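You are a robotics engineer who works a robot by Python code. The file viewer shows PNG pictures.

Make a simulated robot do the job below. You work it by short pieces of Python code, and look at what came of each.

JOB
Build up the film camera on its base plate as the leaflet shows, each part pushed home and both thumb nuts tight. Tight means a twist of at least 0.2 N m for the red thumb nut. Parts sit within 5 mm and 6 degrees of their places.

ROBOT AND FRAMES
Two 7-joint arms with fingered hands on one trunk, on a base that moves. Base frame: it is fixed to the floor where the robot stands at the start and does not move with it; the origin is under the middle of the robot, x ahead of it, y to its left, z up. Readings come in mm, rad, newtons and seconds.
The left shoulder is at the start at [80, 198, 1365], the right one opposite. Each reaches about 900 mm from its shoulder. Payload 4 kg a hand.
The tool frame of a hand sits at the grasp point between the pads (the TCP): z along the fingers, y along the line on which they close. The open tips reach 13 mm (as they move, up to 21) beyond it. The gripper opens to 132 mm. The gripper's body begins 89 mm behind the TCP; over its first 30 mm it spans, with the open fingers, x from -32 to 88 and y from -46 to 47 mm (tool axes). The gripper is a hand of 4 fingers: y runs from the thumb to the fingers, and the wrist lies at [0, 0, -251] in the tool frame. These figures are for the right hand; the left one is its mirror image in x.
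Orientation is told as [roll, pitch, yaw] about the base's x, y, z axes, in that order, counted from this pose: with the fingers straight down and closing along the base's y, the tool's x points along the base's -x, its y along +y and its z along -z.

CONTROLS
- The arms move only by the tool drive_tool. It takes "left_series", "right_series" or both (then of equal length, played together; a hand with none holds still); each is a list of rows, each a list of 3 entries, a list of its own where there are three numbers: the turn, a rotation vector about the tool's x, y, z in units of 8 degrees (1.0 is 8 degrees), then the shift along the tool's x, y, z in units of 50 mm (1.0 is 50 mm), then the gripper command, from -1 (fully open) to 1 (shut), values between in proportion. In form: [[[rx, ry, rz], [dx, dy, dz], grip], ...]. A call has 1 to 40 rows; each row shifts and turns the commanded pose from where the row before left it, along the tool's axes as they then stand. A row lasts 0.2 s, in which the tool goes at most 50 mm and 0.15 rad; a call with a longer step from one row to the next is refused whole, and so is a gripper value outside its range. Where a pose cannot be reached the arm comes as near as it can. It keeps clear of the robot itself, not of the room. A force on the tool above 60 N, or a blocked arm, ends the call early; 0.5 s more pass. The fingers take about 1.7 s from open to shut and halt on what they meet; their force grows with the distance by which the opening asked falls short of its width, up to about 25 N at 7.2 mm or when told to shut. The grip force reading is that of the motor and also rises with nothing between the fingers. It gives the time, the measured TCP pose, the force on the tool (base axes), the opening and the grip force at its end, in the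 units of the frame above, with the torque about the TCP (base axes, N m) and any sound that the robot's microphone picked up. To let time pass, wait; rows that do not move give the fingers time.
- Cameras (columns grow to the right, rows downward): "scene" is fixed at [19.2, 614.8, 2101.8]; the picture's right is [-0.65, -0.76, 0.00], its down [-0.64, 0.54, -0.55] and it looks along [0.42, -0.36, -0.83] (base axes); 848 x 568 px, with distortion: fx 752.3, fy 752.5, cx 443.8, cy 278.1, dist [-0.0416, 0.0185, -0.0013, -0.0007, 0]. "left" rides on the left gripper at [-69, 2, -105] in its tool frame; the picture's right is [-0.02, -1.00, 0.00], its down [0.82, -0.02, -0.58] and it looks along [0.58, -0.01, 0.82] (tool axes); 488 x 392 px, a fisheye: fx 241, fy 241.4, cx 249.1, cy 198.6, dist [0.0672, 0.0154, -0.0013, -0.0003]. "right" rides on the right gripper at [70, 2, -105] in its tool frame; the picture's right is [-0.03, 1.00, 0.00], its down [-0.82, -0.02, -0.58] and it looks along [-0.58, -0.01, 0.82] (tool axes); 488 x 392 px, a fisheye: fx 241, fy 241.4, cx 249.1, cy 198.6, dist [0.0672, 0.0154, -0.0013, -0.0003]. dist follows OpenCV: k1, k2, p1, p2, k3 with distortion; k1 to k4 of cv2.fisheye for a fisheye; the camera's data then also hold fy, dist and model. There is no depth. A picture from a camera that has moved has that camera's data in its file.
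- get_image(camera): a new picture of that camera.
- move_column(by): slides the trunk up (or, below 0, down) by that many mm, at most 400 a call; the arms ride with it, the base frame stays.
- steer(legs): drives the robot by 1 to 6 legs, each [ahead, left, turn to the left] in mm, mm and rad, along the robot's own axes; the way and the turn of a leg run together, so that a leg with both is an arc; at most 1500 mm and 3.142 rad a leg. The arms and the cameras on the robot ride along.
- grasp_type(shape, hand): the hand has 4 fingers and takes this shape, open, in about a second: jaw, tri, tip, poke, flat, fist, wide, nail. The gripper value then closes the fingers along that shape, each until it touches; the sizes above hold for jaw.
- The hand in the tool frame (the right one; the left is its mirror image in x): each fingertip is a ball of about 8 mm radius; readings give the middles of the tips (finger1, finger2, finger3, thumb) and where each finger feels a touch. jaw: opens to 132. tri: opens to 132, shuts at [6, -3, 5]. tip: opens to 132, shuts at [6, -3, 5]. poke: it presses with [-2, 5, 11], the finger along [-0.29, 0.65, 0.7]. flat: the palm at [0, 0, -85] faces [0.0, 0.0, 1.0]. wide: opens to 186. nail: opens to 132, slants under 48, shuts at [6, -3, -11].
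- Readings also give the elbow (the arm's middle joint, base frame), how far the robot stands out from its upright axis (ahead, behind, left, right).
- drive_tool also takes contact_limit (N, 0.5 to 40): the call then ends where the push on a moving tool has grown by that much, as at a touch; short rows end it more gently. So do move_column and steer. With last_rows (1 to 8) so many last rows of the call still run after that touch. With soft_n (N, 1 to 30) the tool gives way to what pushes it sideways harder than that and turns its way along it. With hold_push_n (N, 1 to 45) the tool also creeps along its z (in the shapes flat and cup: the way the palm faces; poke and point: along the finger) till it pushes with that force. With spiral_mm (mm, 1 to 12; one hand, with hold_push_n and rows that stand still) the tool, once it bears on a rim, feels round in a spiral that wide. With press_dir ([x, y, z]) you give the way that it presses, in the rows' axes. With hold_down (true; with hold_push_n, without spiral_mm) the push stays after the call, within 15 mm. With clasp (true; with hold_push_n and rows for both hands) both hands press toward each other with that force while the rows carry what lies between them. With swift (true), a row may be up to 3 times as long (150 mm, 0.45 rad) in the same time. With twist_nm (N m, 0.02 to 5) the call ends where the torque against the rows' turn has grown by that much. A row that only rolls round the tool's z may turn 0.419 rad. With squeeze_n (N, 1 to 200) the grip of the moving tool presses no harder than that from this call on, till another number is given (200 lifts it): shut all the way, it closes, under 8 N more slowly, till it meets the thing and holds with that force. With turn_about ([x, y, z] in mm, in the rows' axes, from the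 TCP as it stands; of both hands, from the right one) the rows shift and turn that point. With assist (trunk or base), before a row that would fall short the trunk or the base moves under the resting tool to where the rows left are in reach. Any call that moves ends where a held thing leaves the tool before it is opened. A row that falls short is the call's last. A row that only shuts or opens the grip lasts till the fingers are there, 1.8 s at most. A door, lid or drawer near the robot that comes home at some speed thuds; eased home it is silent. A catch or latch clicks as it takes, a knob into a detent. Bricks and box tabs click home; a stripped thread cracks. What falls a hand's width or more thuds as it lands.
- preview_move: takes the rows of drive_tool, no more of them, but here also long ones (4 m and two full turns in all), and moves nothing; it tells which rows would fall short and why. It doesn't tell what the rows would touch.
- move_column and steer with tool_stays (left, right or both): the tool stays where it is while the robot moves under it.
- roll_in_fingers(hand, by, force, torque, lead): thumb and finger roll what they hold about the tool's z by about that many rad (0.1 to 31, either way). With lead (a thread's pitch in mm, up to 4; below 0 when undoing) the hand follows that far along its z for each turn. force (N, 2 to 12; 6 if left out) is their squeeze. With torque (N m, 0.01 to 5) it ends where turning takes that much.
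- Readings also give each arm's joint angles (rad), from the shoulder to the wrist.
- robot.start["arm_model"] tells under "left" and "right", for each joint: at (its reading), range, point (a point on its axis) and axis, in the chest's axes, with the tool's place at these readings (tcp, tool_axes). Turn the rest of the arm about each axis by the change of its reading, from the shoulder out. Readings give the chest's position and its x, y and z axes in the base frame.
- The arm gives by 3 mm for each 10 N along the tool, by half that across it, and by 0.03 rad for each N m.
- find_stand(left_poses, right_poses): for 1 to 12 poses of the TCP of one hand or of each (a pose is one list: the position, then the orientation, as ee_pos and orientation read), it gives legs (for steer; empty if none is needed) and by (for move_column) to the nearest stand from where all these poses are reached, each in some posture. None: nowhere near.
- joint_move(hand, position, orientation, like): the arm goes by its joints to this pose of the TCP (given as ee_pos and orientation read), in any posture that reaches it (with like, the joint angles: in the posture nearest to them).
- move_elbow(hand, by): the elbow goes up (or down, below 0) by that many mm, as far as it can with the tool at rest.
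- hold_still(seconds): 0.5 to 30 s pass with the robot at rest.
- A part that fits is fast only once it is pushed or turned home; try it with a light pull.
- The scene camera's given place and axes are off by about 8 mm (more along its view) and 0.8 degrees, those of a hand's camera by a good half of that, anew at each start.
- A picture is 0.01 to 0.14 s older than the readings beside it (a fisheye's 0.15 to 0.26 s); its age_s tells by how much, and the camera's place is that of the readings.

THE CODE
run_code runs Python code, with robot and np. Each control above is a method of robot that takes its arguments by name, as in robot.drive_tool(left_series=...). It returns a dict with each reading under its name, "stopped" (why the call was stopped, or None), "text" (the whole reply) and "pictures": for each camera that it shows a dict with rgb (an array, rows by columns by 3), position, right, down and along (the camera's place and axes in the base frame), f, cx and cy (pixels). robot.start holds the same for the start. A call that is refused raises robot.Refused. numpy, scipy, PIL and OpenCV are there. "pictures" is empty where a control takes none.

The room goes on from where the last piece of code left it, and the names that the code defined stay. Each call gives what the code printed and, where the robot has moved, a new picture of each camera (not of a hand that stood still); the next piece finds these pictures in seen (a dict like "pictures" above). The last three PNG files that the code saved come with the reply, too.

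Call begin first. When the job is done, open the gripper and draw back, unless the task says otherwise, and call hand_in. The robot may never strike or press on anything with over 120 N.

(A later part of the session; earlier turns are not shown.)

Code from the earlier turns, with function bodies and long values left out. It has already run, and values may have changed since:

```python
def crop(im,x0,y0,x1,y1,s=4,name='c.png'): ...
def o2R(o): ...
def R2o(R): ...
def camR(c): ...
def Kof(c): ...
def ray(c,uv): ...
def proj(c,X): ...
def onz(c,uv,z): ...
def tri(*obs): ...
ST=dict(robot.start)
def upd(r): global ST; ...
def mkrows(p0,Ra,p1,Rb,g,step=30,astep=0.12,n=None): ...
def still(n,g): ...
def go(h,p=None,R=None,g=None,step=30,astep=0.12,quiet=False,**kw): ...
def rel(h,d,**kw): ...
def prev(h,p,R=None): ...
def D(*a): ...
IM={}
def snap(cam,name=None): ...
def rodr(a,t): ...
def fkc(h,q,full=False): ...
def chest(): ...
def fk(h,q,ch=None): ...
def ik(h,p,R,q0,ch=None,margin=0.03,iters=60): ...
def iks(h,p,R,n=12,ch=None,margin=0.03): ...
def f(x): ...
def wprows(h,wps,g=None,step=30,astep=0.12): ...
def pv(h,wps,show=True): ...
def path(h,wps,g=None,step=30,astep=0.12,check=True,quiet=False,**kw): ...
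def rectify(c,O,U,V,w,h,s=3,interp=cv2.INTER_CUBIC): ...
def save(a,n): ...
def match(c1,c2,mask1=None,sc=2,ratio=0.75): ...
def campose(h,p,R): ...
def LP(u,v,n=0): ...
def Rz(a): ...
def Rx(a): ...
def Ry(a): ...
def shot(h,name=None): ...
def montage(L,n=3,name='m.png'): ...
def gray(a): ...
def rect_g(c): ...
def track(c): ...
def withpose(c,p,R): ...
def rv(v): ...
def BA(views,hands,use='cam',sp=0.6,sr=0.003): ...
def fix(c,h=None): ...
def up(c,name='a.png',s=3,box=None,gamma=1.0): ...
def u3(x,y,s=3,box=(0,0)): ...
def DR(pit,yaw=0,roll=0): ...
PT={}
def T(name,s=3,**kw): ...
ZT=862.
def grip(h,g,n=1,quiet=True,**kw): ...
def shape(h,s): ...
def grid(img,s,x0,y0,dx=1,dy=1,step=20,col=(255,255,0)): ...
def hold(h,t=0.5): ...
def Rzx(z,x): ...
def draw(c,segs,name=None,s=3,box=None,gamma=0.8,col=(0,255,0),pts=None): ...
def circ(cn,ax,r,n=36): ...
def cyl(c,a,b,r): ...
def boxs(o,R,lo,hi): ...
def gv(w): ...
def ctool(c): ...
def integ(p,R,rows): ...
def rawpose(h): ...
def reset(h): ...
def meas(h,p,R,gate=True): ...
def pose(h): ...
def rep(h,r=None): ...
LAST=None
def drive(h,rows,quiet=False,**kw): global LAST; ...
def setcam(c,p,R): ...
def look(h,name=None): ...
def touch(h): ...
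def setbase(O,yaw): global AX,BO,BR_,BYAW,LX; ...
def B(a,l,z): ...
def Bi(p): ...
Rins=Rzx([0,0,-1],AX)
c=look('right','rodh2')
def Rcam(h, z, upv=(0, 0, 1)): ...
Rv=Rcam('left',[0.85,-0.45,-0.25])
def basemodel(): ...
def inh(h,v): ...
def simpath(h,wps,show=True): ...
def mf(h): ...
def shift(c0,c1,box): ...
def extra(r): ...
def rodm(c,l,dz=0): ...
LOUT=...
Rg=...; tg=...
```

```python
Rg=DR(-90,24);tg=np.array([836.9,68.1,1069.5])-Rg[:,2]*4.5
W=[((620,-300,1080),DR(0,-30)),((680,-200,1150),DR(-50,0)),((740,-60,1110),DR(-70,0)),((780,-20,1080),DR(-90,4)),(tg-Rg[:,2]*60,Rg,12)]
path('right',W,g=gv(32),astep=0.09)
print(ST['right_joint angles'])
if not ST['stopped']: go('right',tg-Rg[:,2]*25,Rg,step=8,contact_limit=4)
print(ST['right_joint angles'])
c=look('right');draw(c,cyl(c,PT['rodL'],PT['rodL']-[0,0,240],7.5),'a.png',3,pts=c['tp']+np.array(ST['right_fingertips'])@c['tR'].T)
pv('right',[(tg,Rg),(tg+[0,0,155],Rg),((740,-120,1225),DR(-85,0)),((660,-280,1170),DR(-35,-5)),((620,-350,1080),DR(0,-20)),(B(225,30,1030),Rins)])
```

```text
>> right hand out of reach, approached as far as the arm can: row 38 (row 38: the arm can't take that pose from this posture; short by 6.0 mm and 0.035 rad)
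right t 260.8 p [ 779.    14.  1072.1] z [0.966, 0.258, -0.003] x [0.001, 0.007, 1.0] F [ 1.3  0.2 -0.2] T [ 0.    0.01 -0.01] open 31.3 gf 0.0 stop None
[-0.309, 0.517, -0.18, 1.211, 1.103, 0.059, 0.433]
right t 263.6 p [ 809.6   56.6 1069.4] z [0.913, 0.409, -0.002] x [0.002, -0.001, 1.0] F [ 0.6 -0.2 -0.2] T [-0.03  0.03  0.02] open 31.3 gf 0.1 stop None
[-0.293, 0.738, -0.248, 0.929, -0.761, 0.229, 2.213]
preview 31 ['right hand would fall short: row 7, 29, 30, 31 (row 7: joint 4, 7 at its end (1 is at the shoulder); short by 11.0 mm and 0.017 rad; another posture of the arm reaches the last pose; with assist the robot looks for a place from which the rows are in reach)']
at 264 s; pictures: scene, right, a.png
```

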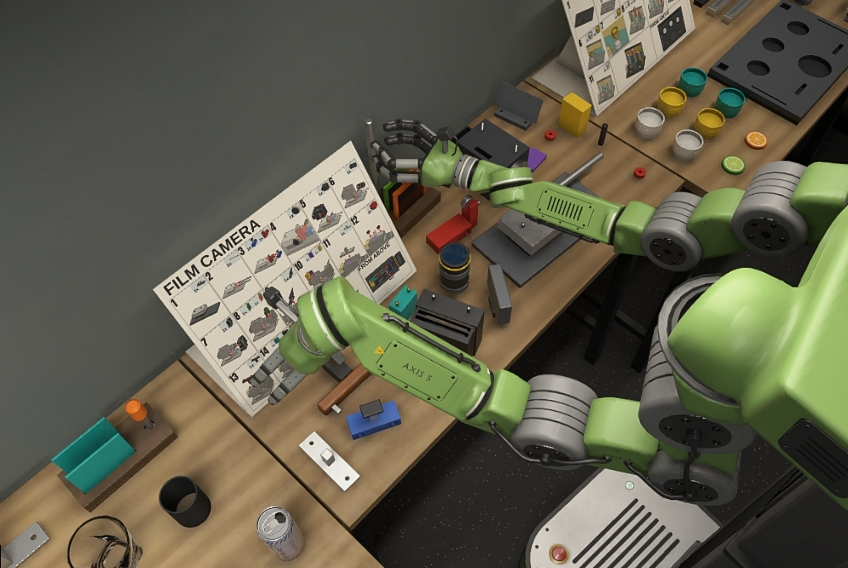

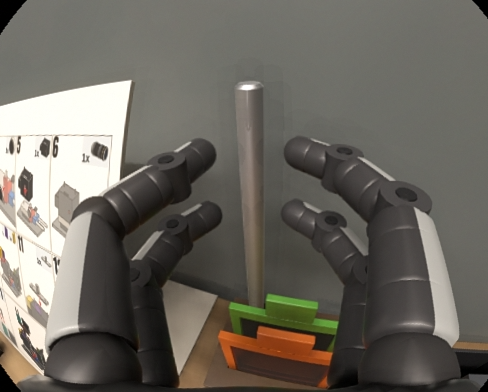

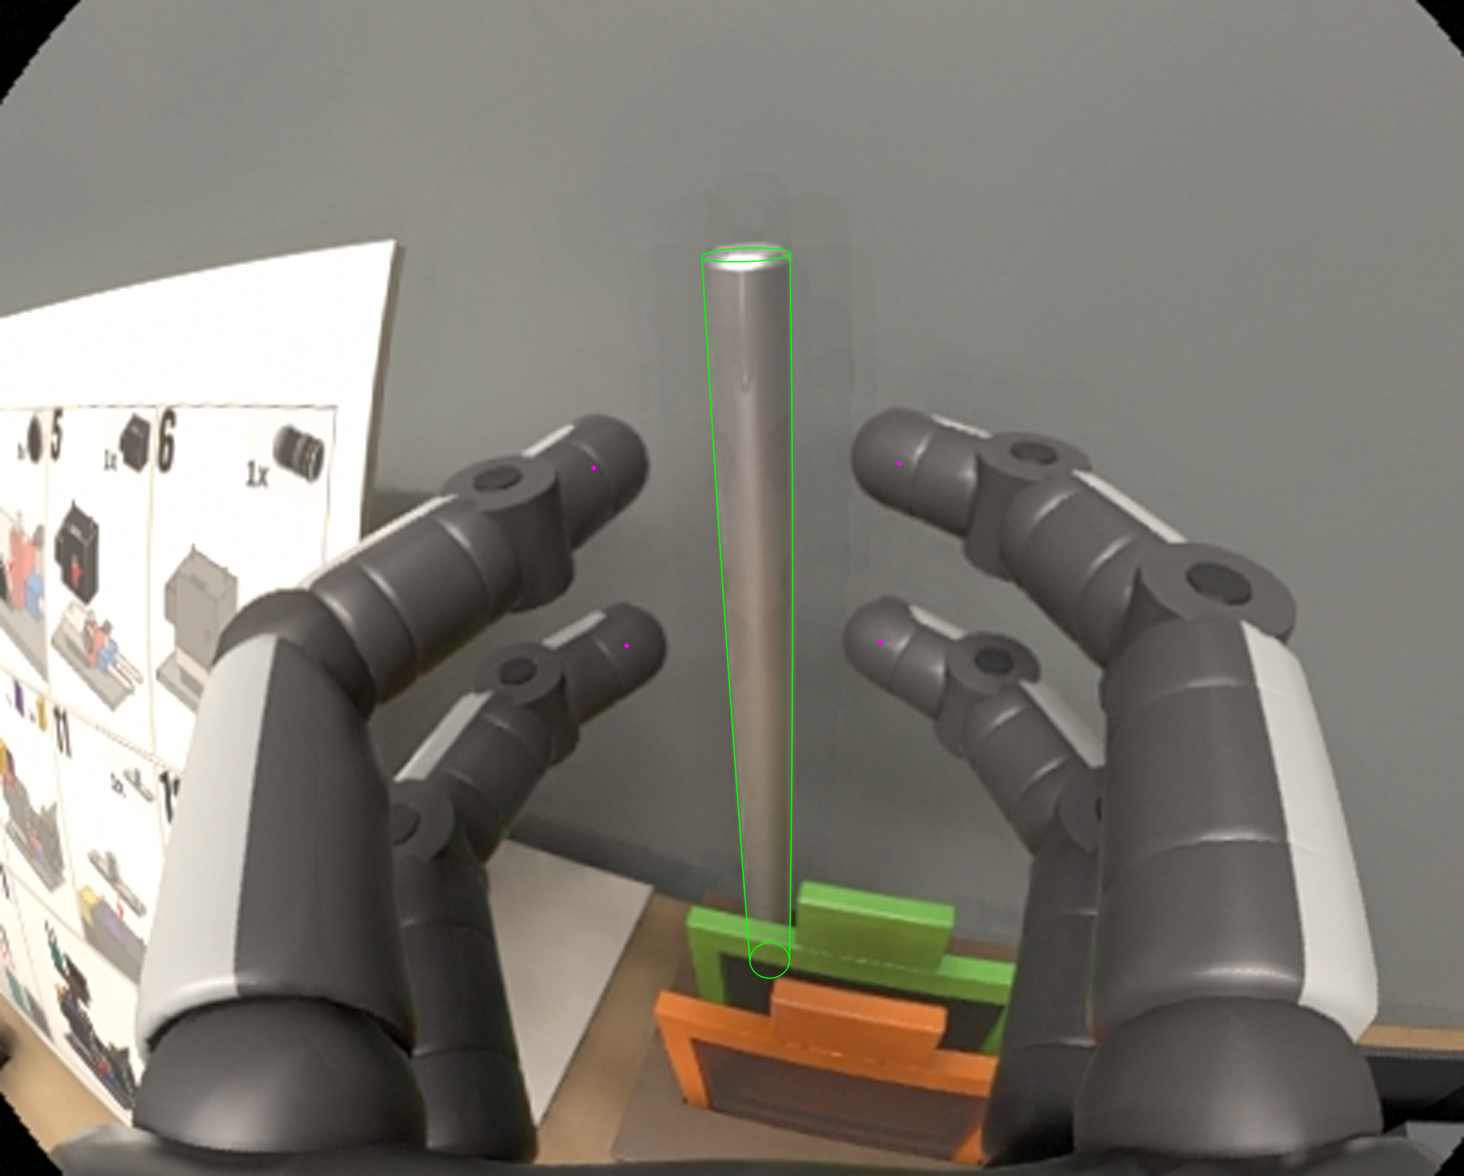

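```python
def rodpose(x,y,z,yw):
    R=DR(-90,yw);return (np.array([x,y,z])-R[:,2]*4.5,R)
WL=[rodpose(836.9,68.1,1105,24),rodpose(842,35,1120,10),rodpose(846,10,1225,6),((740,-120,1225),DR(-85,-5)),((660,-280,1170),DR(-35,-5)),((620,-350,1080),DR(0,-20)),(B(225,-30,1030),Rins)]
pv('right',[(tg,Rg)]+WL);simpath('right',[(tg,Rg)]+WL)
```

```text
preview 32 ['every row is in reach']
q [-0.3   0.93 -0.26  0.57 -0.46  0.4   1.81] err 0.0 0.00 j3 [ 211. -156. 1310.] j4 [ 338. -117. 1201.] wrist [ 603.  -36. 1070.]
q [-0.3   0.84 -0.27  0.88 -0.85  0.19  2.31] err 0.0 0.00 j3 [ 202. -159. 1299.] j4 [ 318. -124. 1177.] wrist [ 603.  -36. 1105.]
q [-0.35  0.86 -0.37  1.04  1.28  0.21  0.19] err 0.0 0.00 j3 [ 202. -152. 1301.] j4 [ 305. -114. 1169.] wrist [ 590.   -9. 1120.]
q [-0.34  0.89 -0.42  1.4   2.35  0.43 -1.03] err 0.0 0.00 j3 [ 205. -153. 1305.] j4 [ 306. -117. 1170.] wrist [ 592.  -17. 1225.]
q [-0.24  0.55 -0.41  2.02  2.43  0.87 -1.4 ] err 0.0 0.00 j3 [ 167. -176. 1267.] j4 [ 225. -162. 1106.] wrist [ 491.  -98. 1247.]
q [ 0.16  0.82 -0.41  2.06  2.29  2.38 -2.52] err 0.0 0.00 j3 [ 204. -216. 1296.] j4 [ 303. -233. 1157.] wrist [ 516. -267. 1376.]
q [ 0.28  1.07 -0.42  1.41  1.87  2.83 -2.77] err 6.2 0.00 j3 [ 224. -237. 1330.] j4 [ 348. -272. 1217.] wrist [ 624. -351. 1328.]
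q [ 0.43  0.86 -0.42  1.63  1.87  2.83 -1.72] err 7.0 0.01 j3 [ 198. -249. 1301.] j4 [ 292. -293. 1164.] wrist [ 552. -412. 1276.]
at 264 s; pictures: scene
```

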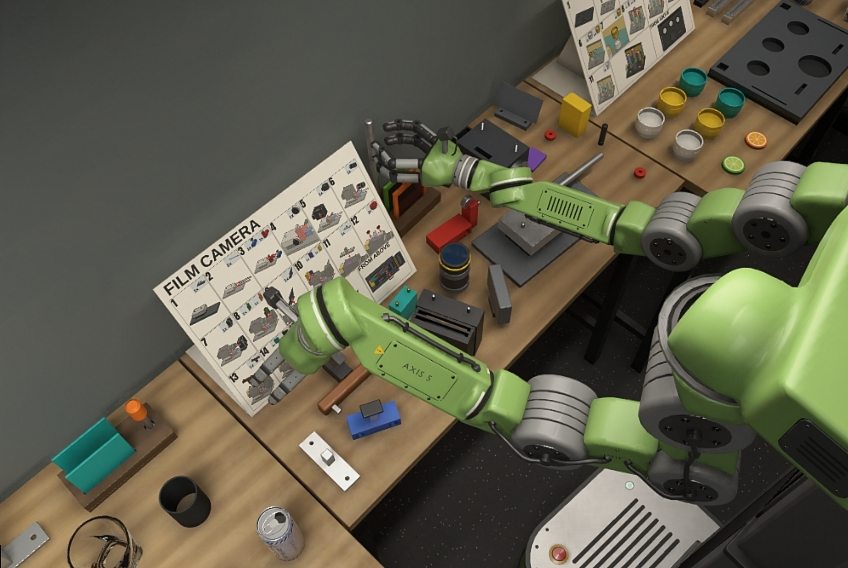

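```python
go('right',tg,Rg,step=6,contact_limit=4)
grip('right',1,n=2,quiet=False);print(touch('right'))
def seq(h,wps,step=6,astep=0.03,**kw):
    for w in wps:
        r=go(h,w[0],w[1],step=step,astep=astep,**kw)
        if r['stopped'] or 'out of reach' in r['text']: return False
    return True
ok=seq('right',WL[:3],step=5,astep=0.015,contact_limit=5);print(ok,ST['right_joint angles'],touch('right'))
```

```text
right t 266.2 p [ 833.2   66.1 1069.5] z [0.913, 0.407, -0.0] x [-0.0, 0.001, 1.0] F [ 0.3 -0.1  1.1] T [ 0.01 -0.01 -0.01] open 31.3 gf 0.0 stop None
right t 267.7 p [ 833.3   66.  1069.5] z [0.913, 0.408, -0.0] x [-0.0, 0.001, 1.0] F [0.5 0.6 0.6] T [ 0.03 -0.01  0.02] open 11.6 gf 25.1 stop None
{'right_touch': [[17.9, 7.8, 5.3], [-17.9, 7.7, 5.6], [-17.9, -6.5, 3.5], [17.6, -7.4, 4.5]]}
right t 269.8 p [ 832.8   66.2 1105.2] z [0.914, 0.407, 0.001] x [-0.001, -0.0, 1.0] F [ 0.4  0.4 -1.2] T [-0.01  0.02  0.02] open 11.5 gf 25.7 stop None
right t 273.7 p [ 837.3   34.2 1120.1] z [0.985, 0.175, 0.001] x [-0.001, -0.0, 1.0] F [1.1 0.7 0. ] T [0.02 0.   0.01] open 11.5 gf 24.9 stop None
right t 278.7 p [ 841.1    9.8 1225.5] z [0.994, 0.105, 0.0] x [-0.0, 0.0, 1.0] F [-0.8  0.6 -0.8] T [-0.02 -0.01 -0.02] open 11.5 gf 24.8 stop None
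True [-0.342, 0.36, 0.99, 0.281, 1.721, 0.278, -0.298] {'right_touch': [[18.3, 7.6, 5.7], [-18.6, 8.1, 4.4], [-17.5, -7.1, 3.6], [18.4, -6.9, 4.1]]}
at 279 s; pictures: scene, right
```

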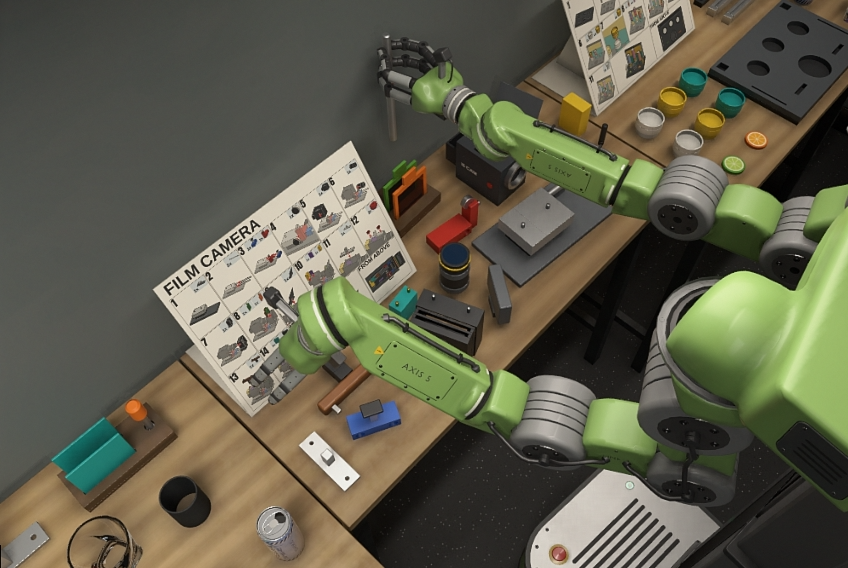

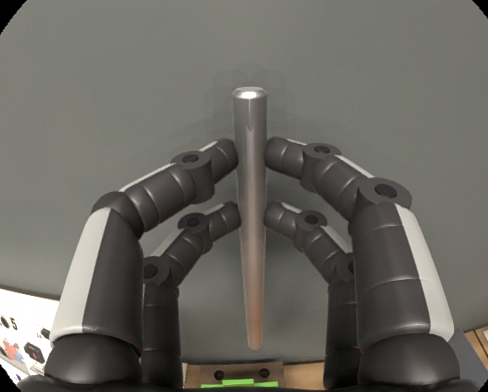

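```python
path('right',WL[3:],astep=0.09,step=25)
go('right',B(222,-29.5,922.8),Rins,step=20,contact_limit=5)
go('right',B(207,-29.5,922.8),Rins,step=5,contact_limit=4)
cr=look('right');a=draw(cr,basemodel()+cyl(cr,inh('right',[-201,0,5]),inh('right',[49,0,5]),7.5),None,10,(170,310,290,375));b=up(cr,None,10,(170,310,290,375))
montage([a,b],1)
```

```text
right t 287.6 p [ 549.  -410.7 1028.6] z [0.002, -0.002, -1.0] x [0.019, -1.0, 0.002] F [ 0.1 -0.6 -0.9] T [-0.05  0.02 -0.02] open 11.3 gf 24.8 stop None
right t 292.1 p [ 549.1 -407.   923.1] z [0.001, 0.0, -1.0] x [0.019, -1.0, -0.0] F [ 0.5 -0.4 -0.8] T [-0.06 -0.01  0.01] open 11.3 gf 24.9 stop None
right t 293.2 p [ 549.4 -392.4  922.6] z [-0.005, 0.004, -1.0] x [0.01, -1.0, -0.004] F [-0.3 -0.2 -0.1] T [-0.04 -0.02  0.03] open 11.3 gf 25.0 stop None
at 294 s; pictures: scene, right, m.png
```

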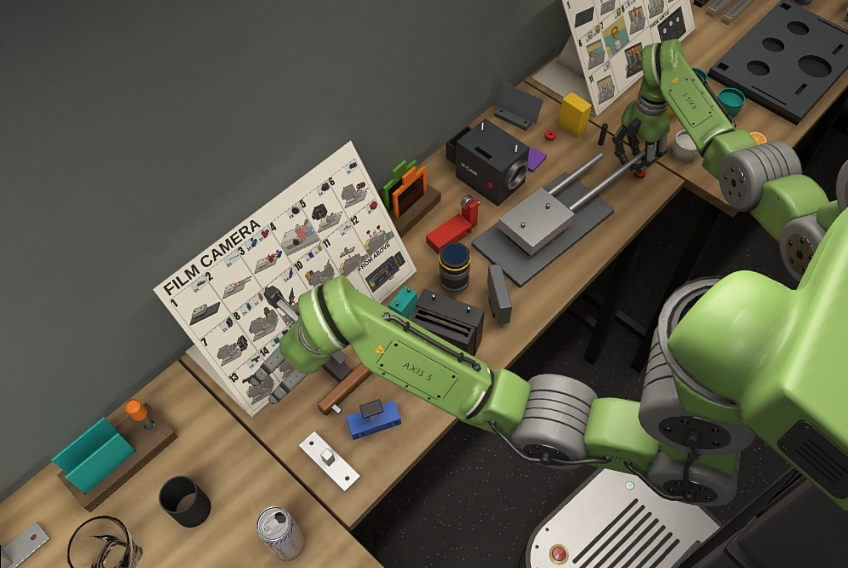

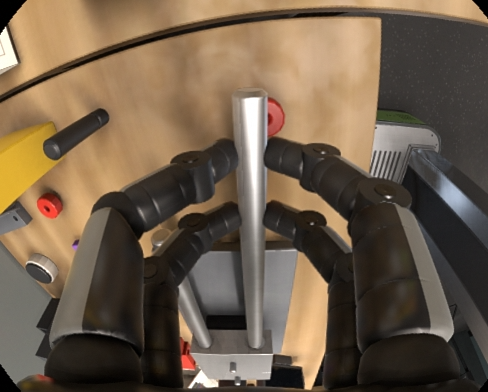

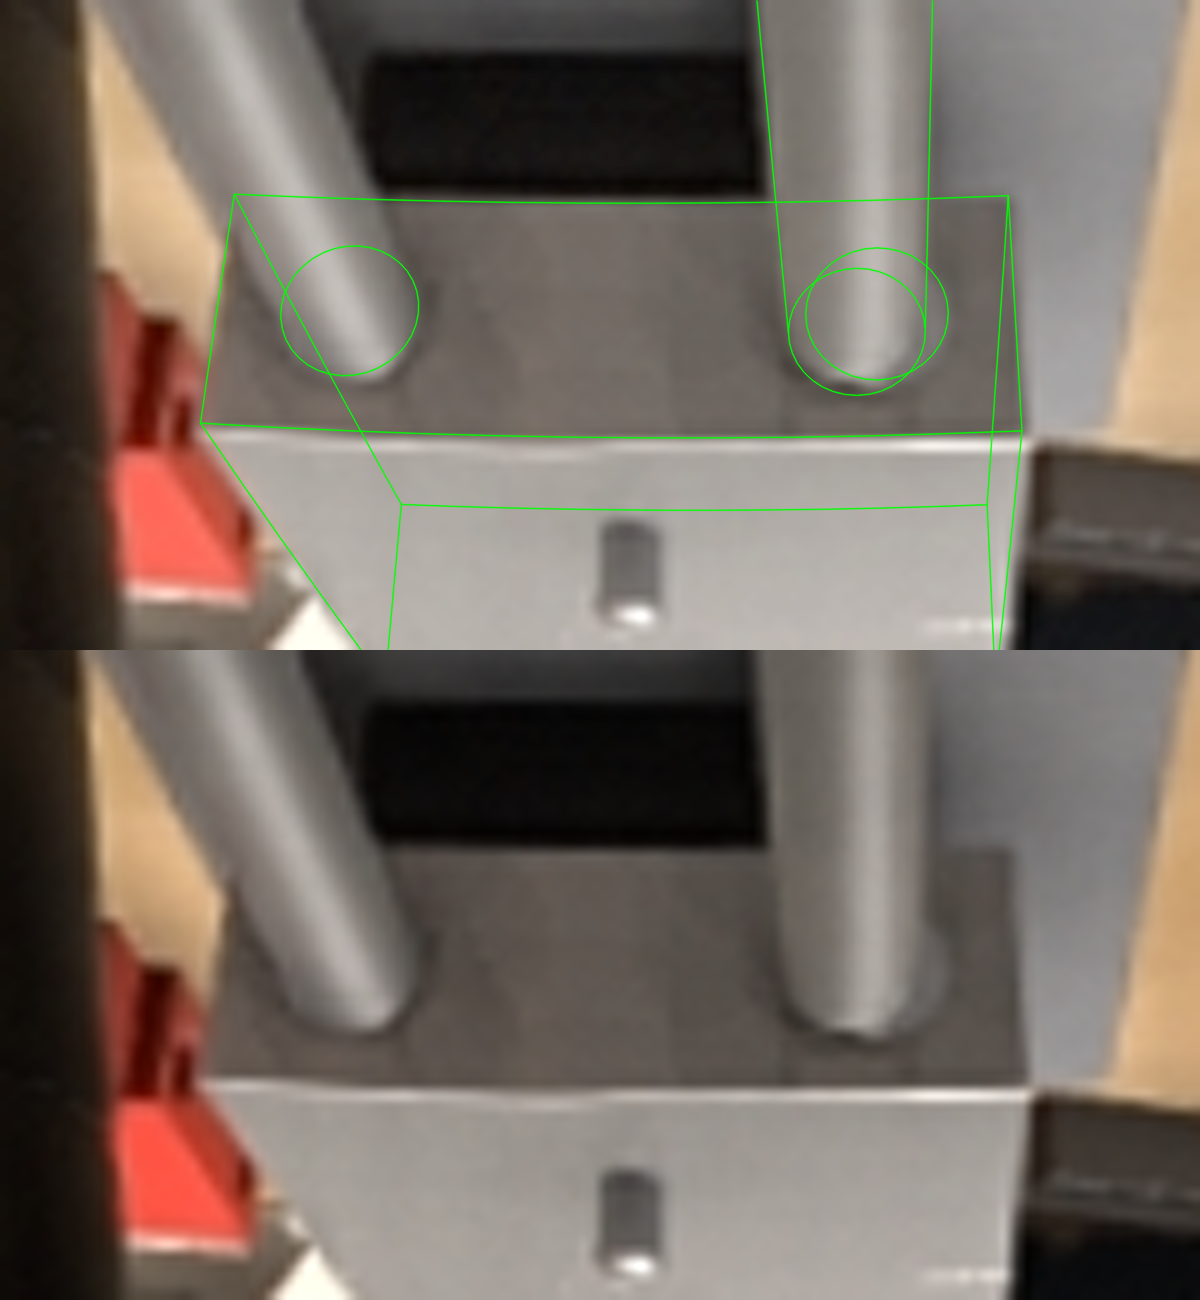

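```python
rel('right',-LX*2.8+[0,0,-1.5]-AX*2)
cr=look('right');rep('right');a=draw(cr,basemodel()+cyl(cr,inh('right',[-201,0,5]),inh('right',[49,0,5]),7.5),None,10,(170,310,290,375));b=up(cr,None,10,(170,310,290,375))
montage([a,b],1)
```

```text
right t 294.2 p [ 547.  -390.4  921.3] z [-0.005, 0.004, -1.0] x [0.01, -1.0, -0.004] F [ 0.1  0.6 -1.2] T [-0.05  0.01  0.  ] open 11.3 gf 24.9 stop None
right t 294.7 p [ 547.3 -390.5  921.3] z [-0.005, 0.004, -1.0] x [0.01, -1.0, -0.004] F [-0.3  0.2 -1.2] T [-0.06  0.03 -0.02] open 11.3 gf 25.0 stop None
at 295 s; pictures: scene, m.png
```

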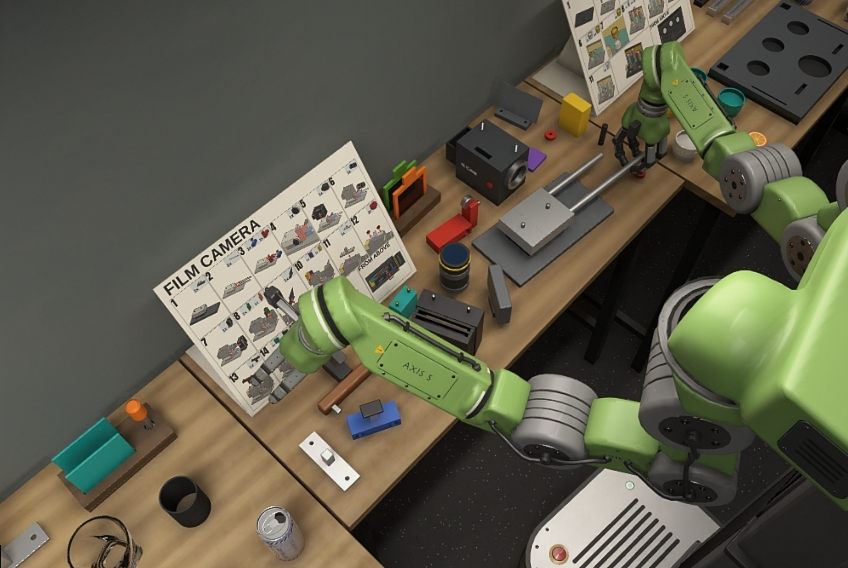

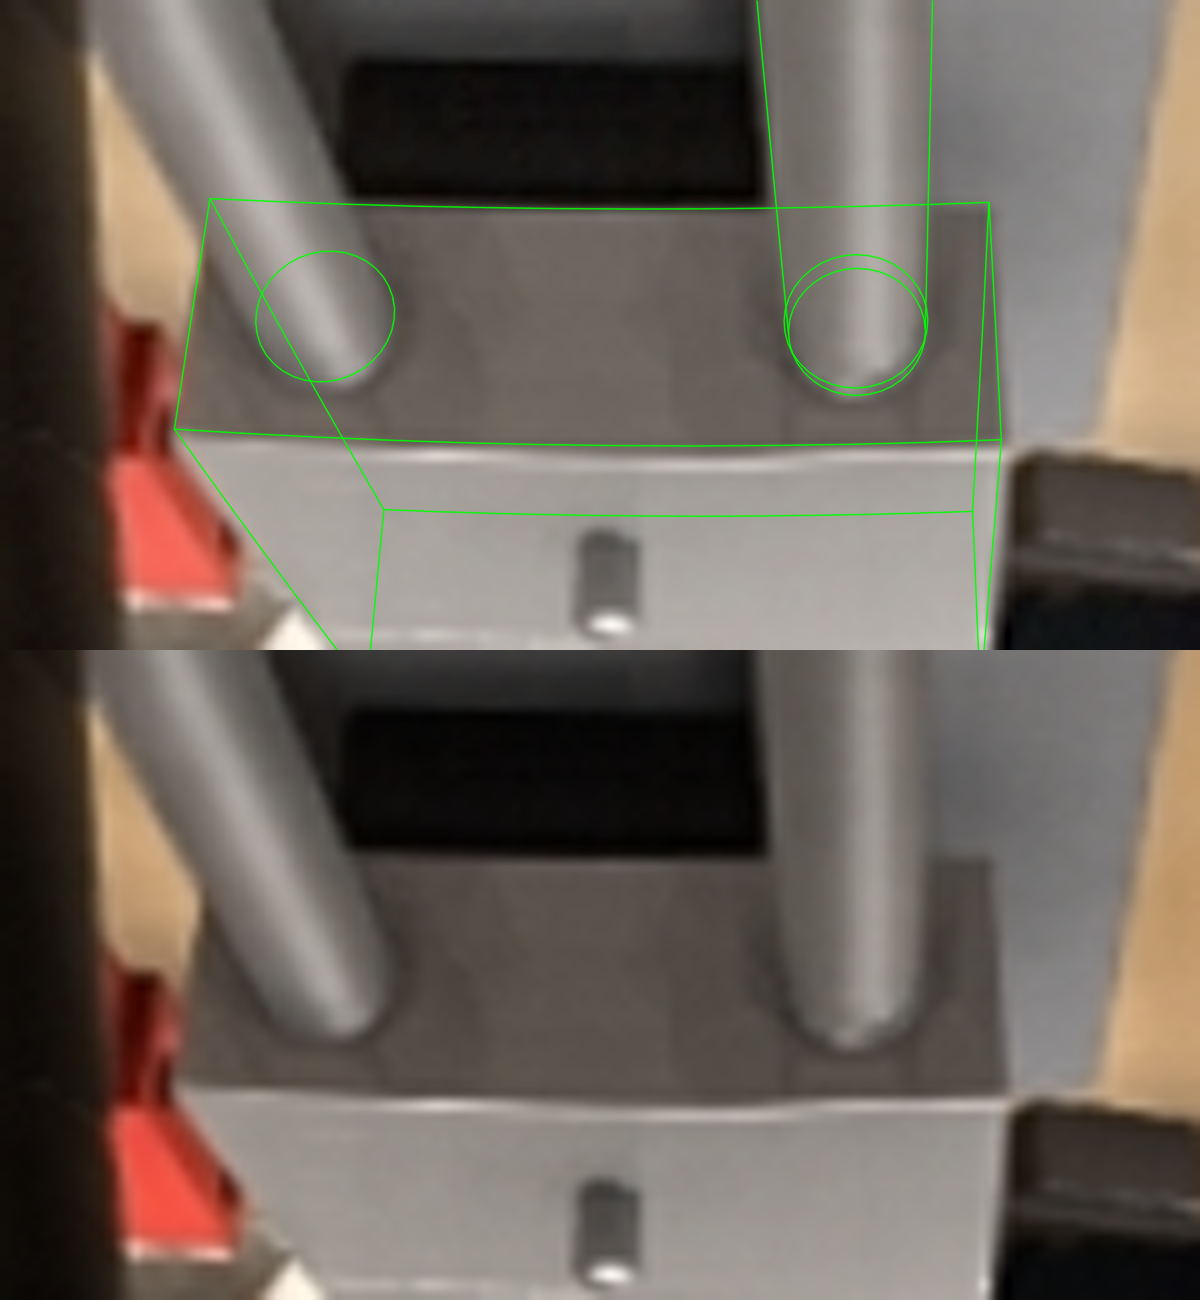

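```python
rel('right',-AX*25,step=3,contact_limit=5);mf('right')
if not LAST['stopped']:
    rel('right',-AX*70,step=4,contact_limit=7);mf('right')
```

```text
right t 297.0 p [ 546.9 -365.4  921.5] z [-0.005, 0.004, -1.0] x [0.01, -1.0, -0.004] F [ 0.2  0.4 -1.2] T [-0.09  0.01  0.  ] open 11.3 gf 25.0 stop None
meanF [-0.22 -0.17 -0.64] T [-0.02  0.02  0.03] B [179.5 -31.7 921.5]
right t 300.9 p [ 546.8 -314.8  921.1] z [-0.008, 0.004, -1.0] x [0.013, -1.0, -0.004] F [ 1.2  1.9 -1.9] T [-0.05 -0.05  0.03] open 11.2 gf 25.0 stop stopped in row 14 (right hand): the force on the tool changed by as much as was asked; the commanded pose now lies on the row's line, as far along as the tool got
meanF [ 1.6   3.68 -2.94] T [-0.04 -0.02  0.04] B [128.9 -30.9 921.1]
at 301 s; pictures: scene, right
```

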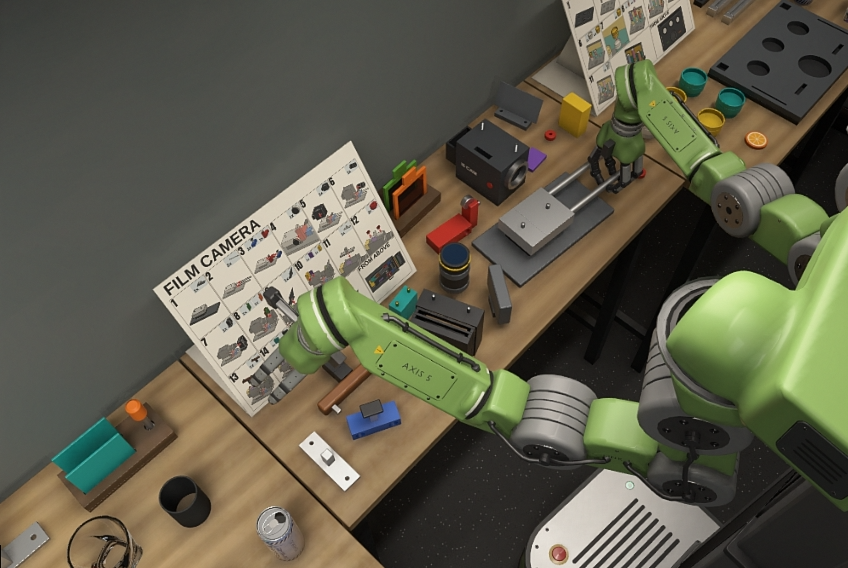

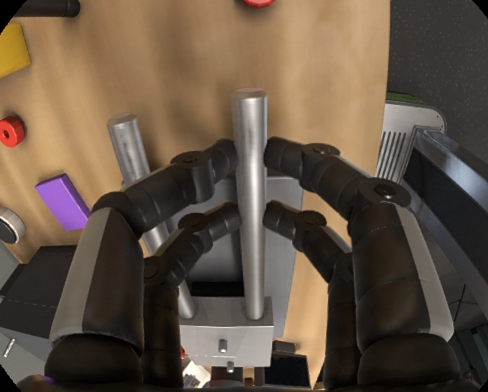

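```python
rel('right',LX*1.0+[0,0,-1.0]);mf('right')
rel('right',-AX*14,step=2,contact_limit=12);mf('right')
```

```text
right t 302.1 p [ 546.9 -316.6  920.8] z [-0.008, 0.004, -1.0] x [0.013, -1.0, -0.004] F [ 0.1  0.9 -1.6] T [-0.08  0.03  0.03] open 11.2 gf 24.9 stop None
meanF [ 0.01  0.9  -0.53] T [0.   0.02 0.05] B [130.7 -30.8 920.8]
right t 304.4 p [ 546.1 -306.   920.5] z [-0.004, 0.001, -1.0] x [0.01, -1.0, -0.001] F [-0.7 -6.3 -0.6] T [-0.04  0.01  0.06] open 11.2 gf 24.9 stop None
meanF [-0.09 -7.37 -0.71] T [-0.04  0.    0.08] B [120.1 -31.4 920.5]
at 305 s; pictures: scene, right
```

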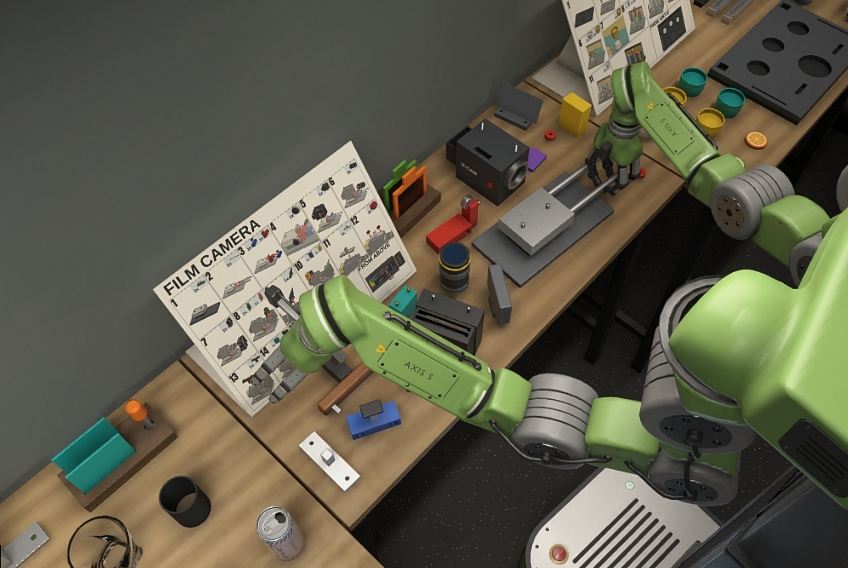

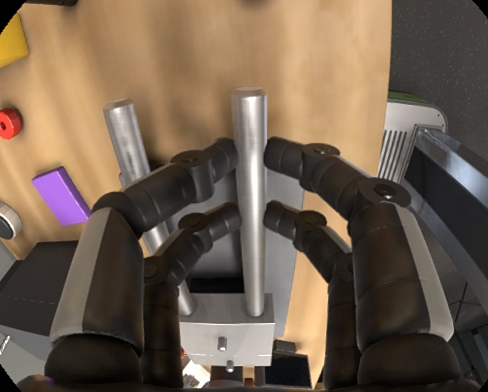

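```python
rel('right',AX*1.5+LX*0.7,quiet=True)
grip('right',gv(34),n=2,quiet=False)
rel('right',[0,0,40],step=15,quiet=True)
go('right',B(140,0,985),Rins,g=-1,quiet=True)
cr=look('right','rods');draw(cr,basemodel()+rodm(cr,30)+rodm(cr,-30),'a.png',3)
path('right',[((600,-150,1050),DR(0,-40)),((600,-20,1020),D(0,0,20)@Ry(10))])
c=look('right','RE1');up(c,'b.png',3,gamma=0.7)
path('right',[((690,-10,1030),D(0,0,20)@Ry(0))])
c=look('right','RE2');up(c,'c.png',3,gamma=0.7)
```

```text
right t 307.9 p [ 546.6 -307.8  920.8] z [-0.007, 0.006, -1.0] x [0.01, -1.0, -0.006] F [-0.3 -0.8  0.3] T [0.   0.   0.06] open 34.7 gf 0.1 stop None
right t 316.7 p [ 599.3  -19.6 1019.5] z [-0.161, -0.064, -0.985] x [-0.926, -0.335, 0.173] F [-0.4  0.3 -0.4] T [ 0.    0.01 -0.01] open 131.5 gf 0.0 stop None
preview 3 ['right hand would fall short: row 3 (row 3: the arm is stretched; short by 8.0 mm and 0.017 rad; the last pose is in reach with the trunk moved by -50.0 mm; with assist the robot looks for a place from which the rows are in reach)']
Traceback (most recent call last):
  File "code55", line 9, in <module>
    path('right',[((690,-10,1030),D(0,0,20)@Ry(0))])
    ~~~~^^^^^^^^^^^^^^^^^^^^^^^^^^^^^^^^^^^^^^^^^^^^
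  File "code7", line 18, in path
    if check and not pv(h,wps,False): raise RuntimeError('preview fails')
                                      ^^^^^^^^^^^^^^^^^^^^^^^^^^^^^^^^^^^
RuntimeError: preview fails
at 317 s; pictures: scene, right, a.png, b.png
```

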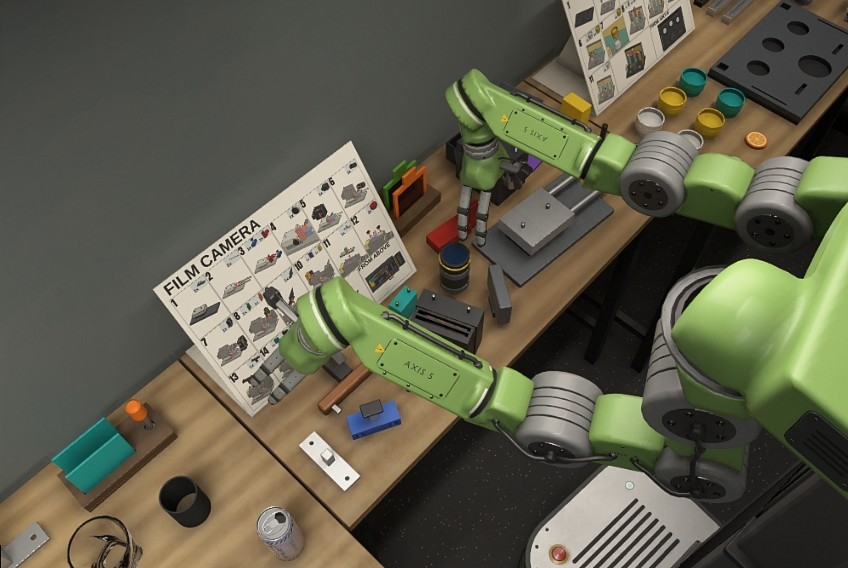

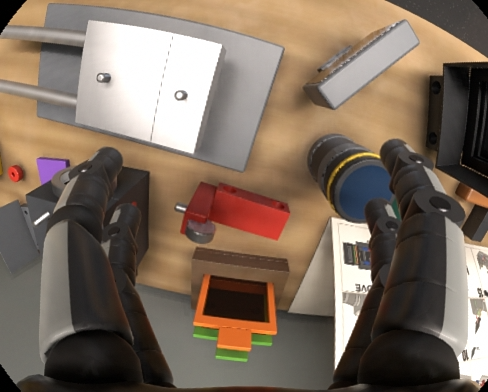

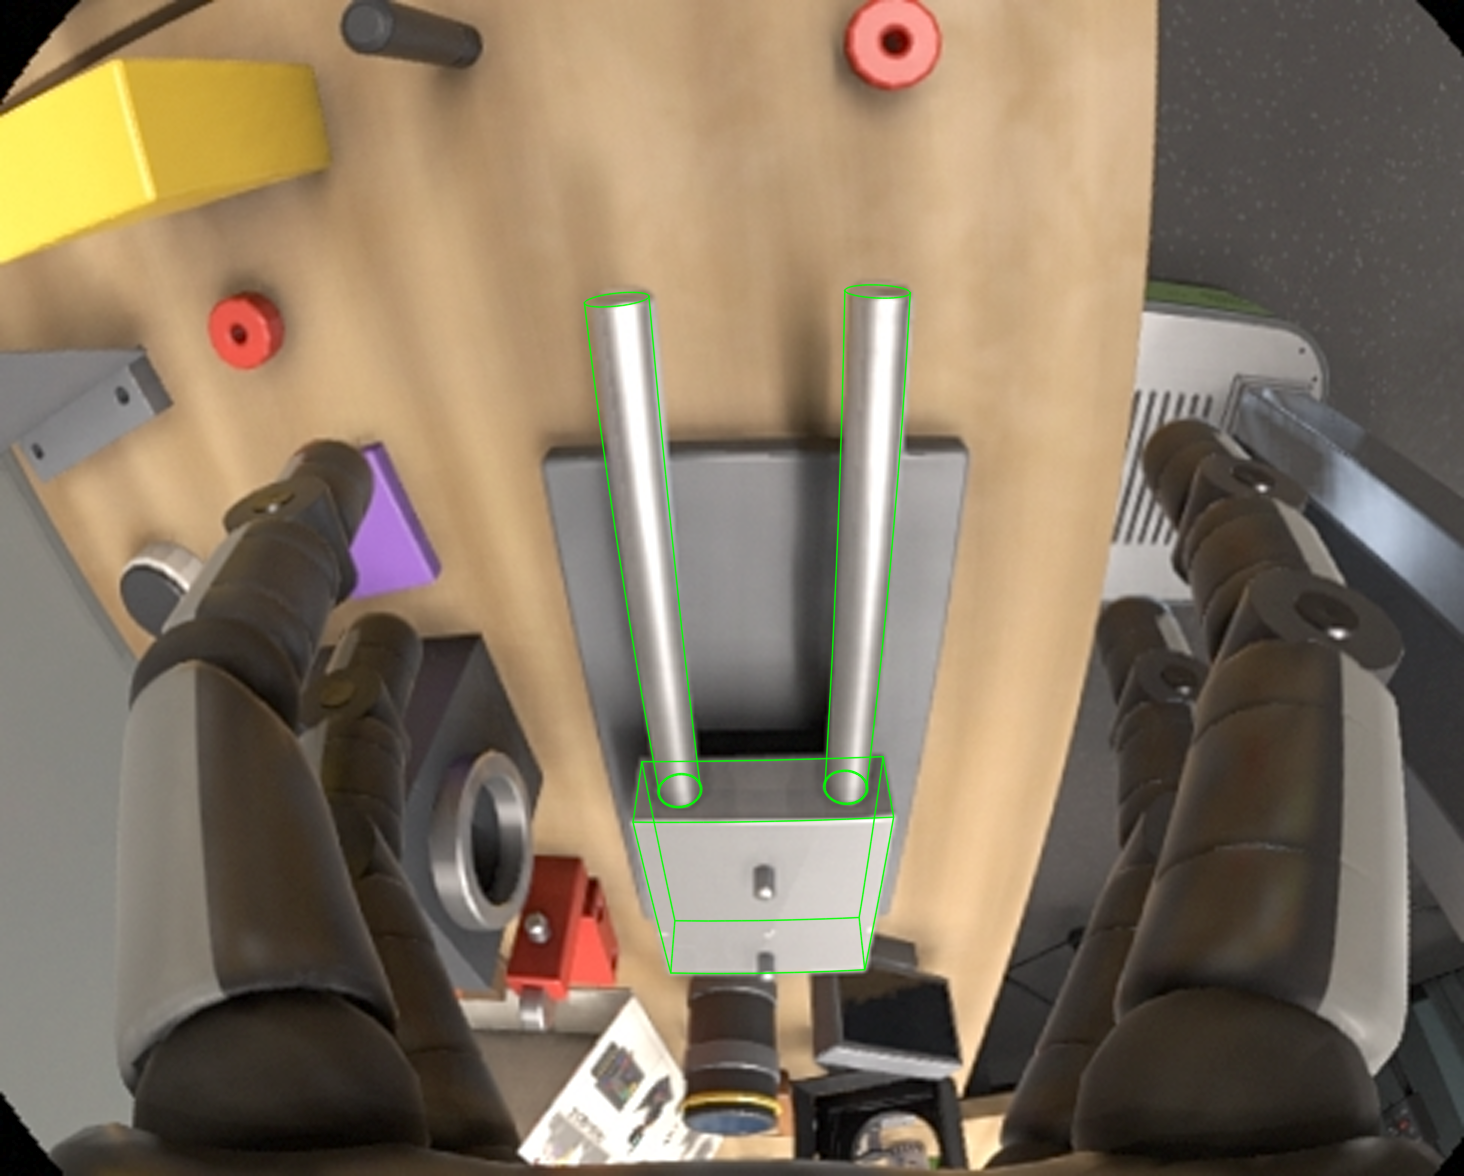

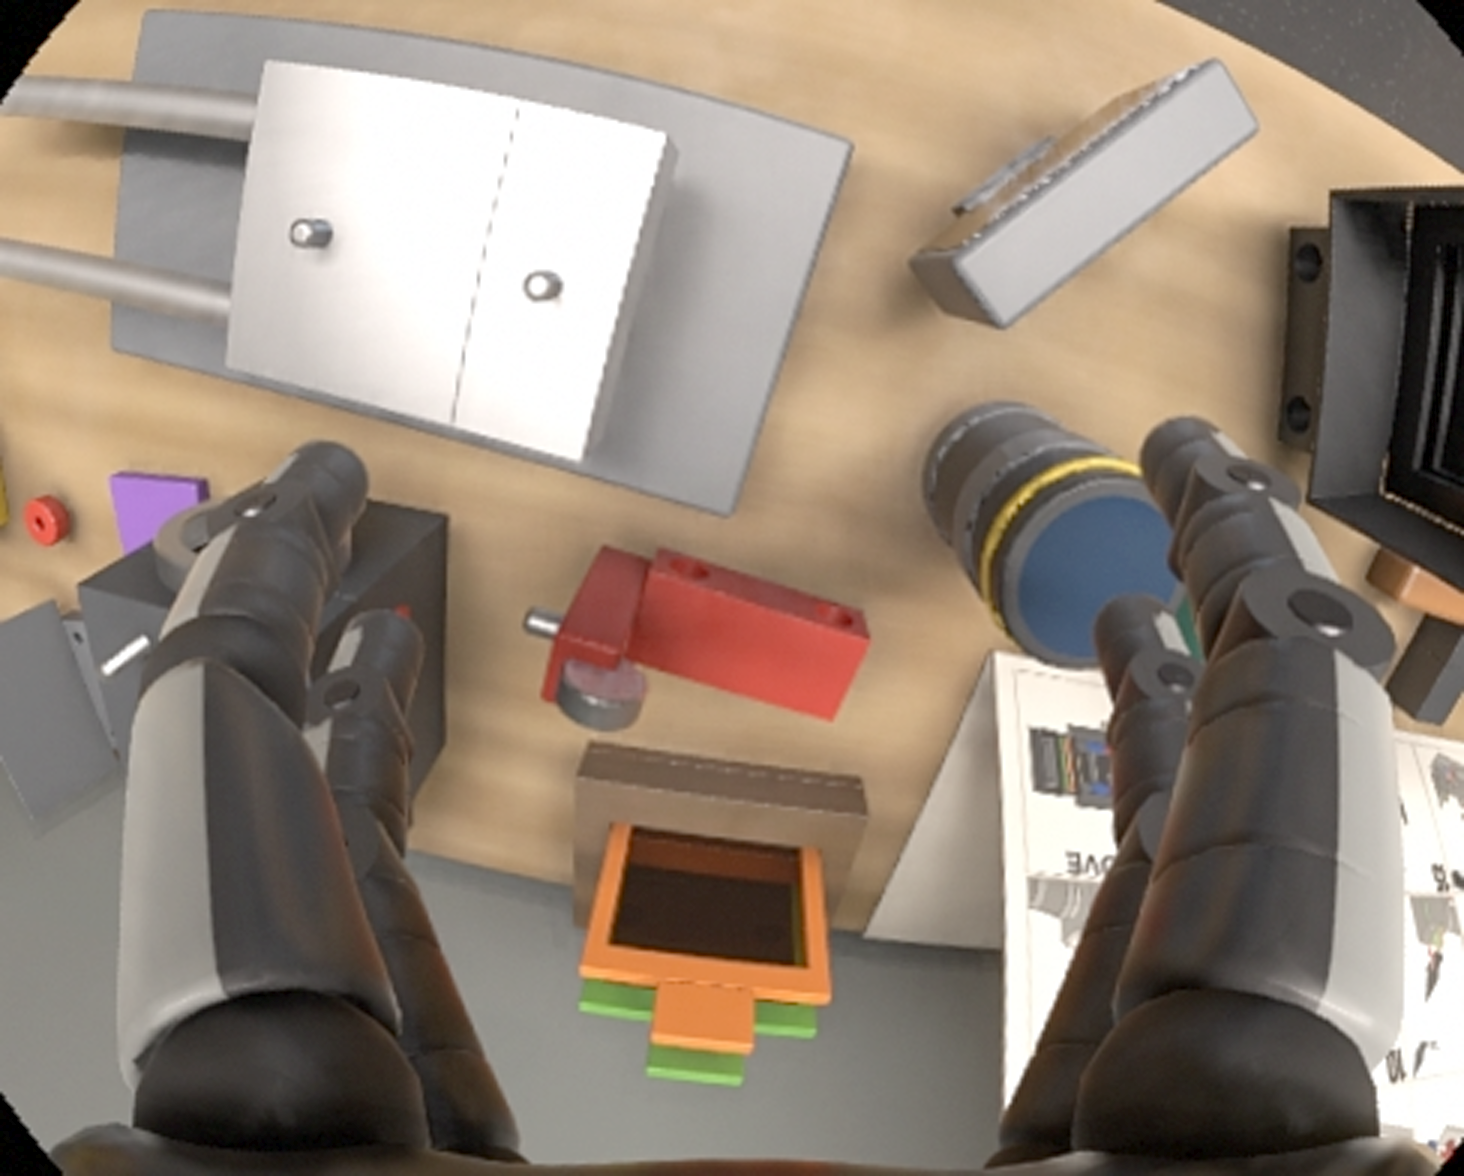

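```python
T('r_FLt',SR0=(617,384),SR1=(301,434),SL2=(857,199),RD1=(633,722),RD2=(841,749),RE1=(833,719))
T('r_NLt',SR0=(605,462),RD1=(618,803),RD2=(832,836),RE1=(871,638))
T('r_NRt',RD1=(807,826),RD2=(1031,846),RE1=(650,572),SR0=(783,484))
T('r_tNR',RE1=(556,653),RD1=(868,790),SR0=(842,452),SR1=(444,470),H2=(506,781))
T('r_tFR',RE1=(542,697),RD1=(876,726),SR0=(850,400),SR1=(444,408))
T('r_tNL',RE1=(617,668),RD1=(813,787),SR0=(790,450),H2=(567,792))
T('r_tNRb',RE1=(603,547),H2=(583,636),SR1=(503,491),SR2=(238,472))
T('r_tFRb',H2=(530,635),SR1=(503,440),SR2=(238,430))
T('r_pin',SR0=(869,448),SR1=(495,448),SR2=(193,438),RE1=(527,618),RD1=(898,775),H2=(538,716))
T('r_wheel',SR0=(803,419),SR1=(400,435),RD1=(827,746),RE1=(600,695))
print(onz(IM['RE1'],u3(862,611),ZT),onz(IM['RE1'],u3(657,550),ZT))
```

```text
r_FLt [705.5  49.4 885.1] e 0.9
r_NLt [665.6  50.2 883.8] e 0.6
r_NRt [664.8 -37.5 888.8] e 1.0
r_tNR [678.5 -60.1 936. ] e 14.0
r_tFR [698.4 -59.7 933.7] e 0.5
r_tNL [674.6 -37.9 933.6] e 3.4
r_tNRb [672.8 -59.5 862.2] e 0.5
r_tFRb [698.  -60.2 862.7] e 1.5
r_pin [684.1 -73.3 912.7] e 1.1
r_wheel [686.9 -41.1 938.3] e 0.6
[665.9   48.99 862.  ] [666.74 -38.27 862.  ]
at 317 s; pictures: none, as the robot has not moved
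```

```python
# red frame: origin rear face centre at hole height; axes a (forward), l (away from tower), z
def redmodel(o,R):
    S=boxs(o,R,(0,-43.5,-12),(39.5,43.5,12))+boxs(o,R,(7,-66,-12),(32.5,-43.5,60))
    for l in(-30,30): S+= [circ(o+R@[0,l,0],R[:,0],8),circ(o+R@[39.5,l,0],R[:,0],8)]
    S+=[circ(o+R@[19.7,-79,38.5],R[:,1],4),circ(o+R@[19.7,-66,38.5],R[:,1],4),circ(o+R@[16,-47,58],R[:,0],11),circ(o+R@[23,-47,58],R[:,0],11)]
    return S
REDo=np.array([665.7,6.0,874]);REDR=Rz(0.2)
def multi(model,keys,X,half=50,s=5,n=3,name='m.png',gamma=0.7,hy=None):
    o=[];hy=hy or half
    for k in keys:
        c=IM[k] if isinstance(k,str) else k;u,v=np.round(proj(c,X)).astype(int);H_,W_=c['rgb'].shape[:2]
        u=int(np.clip(u,half,W_-half));v=int(np.clip(v,hy,H_-hy))
        o.append(draw(c,model(c) if callable(model) else model,None,s,(u-half,v-hy,u+half,v+hy),gamma))
    montage(o,n,name)
multi(redmodel(REDo,REDR),['RE1','RD1','SR1','H2','V1','RD2'],REDo+[20,-15,15],half=65,s=4.5)
```

```text
at 317 s; pictures: m.png
```

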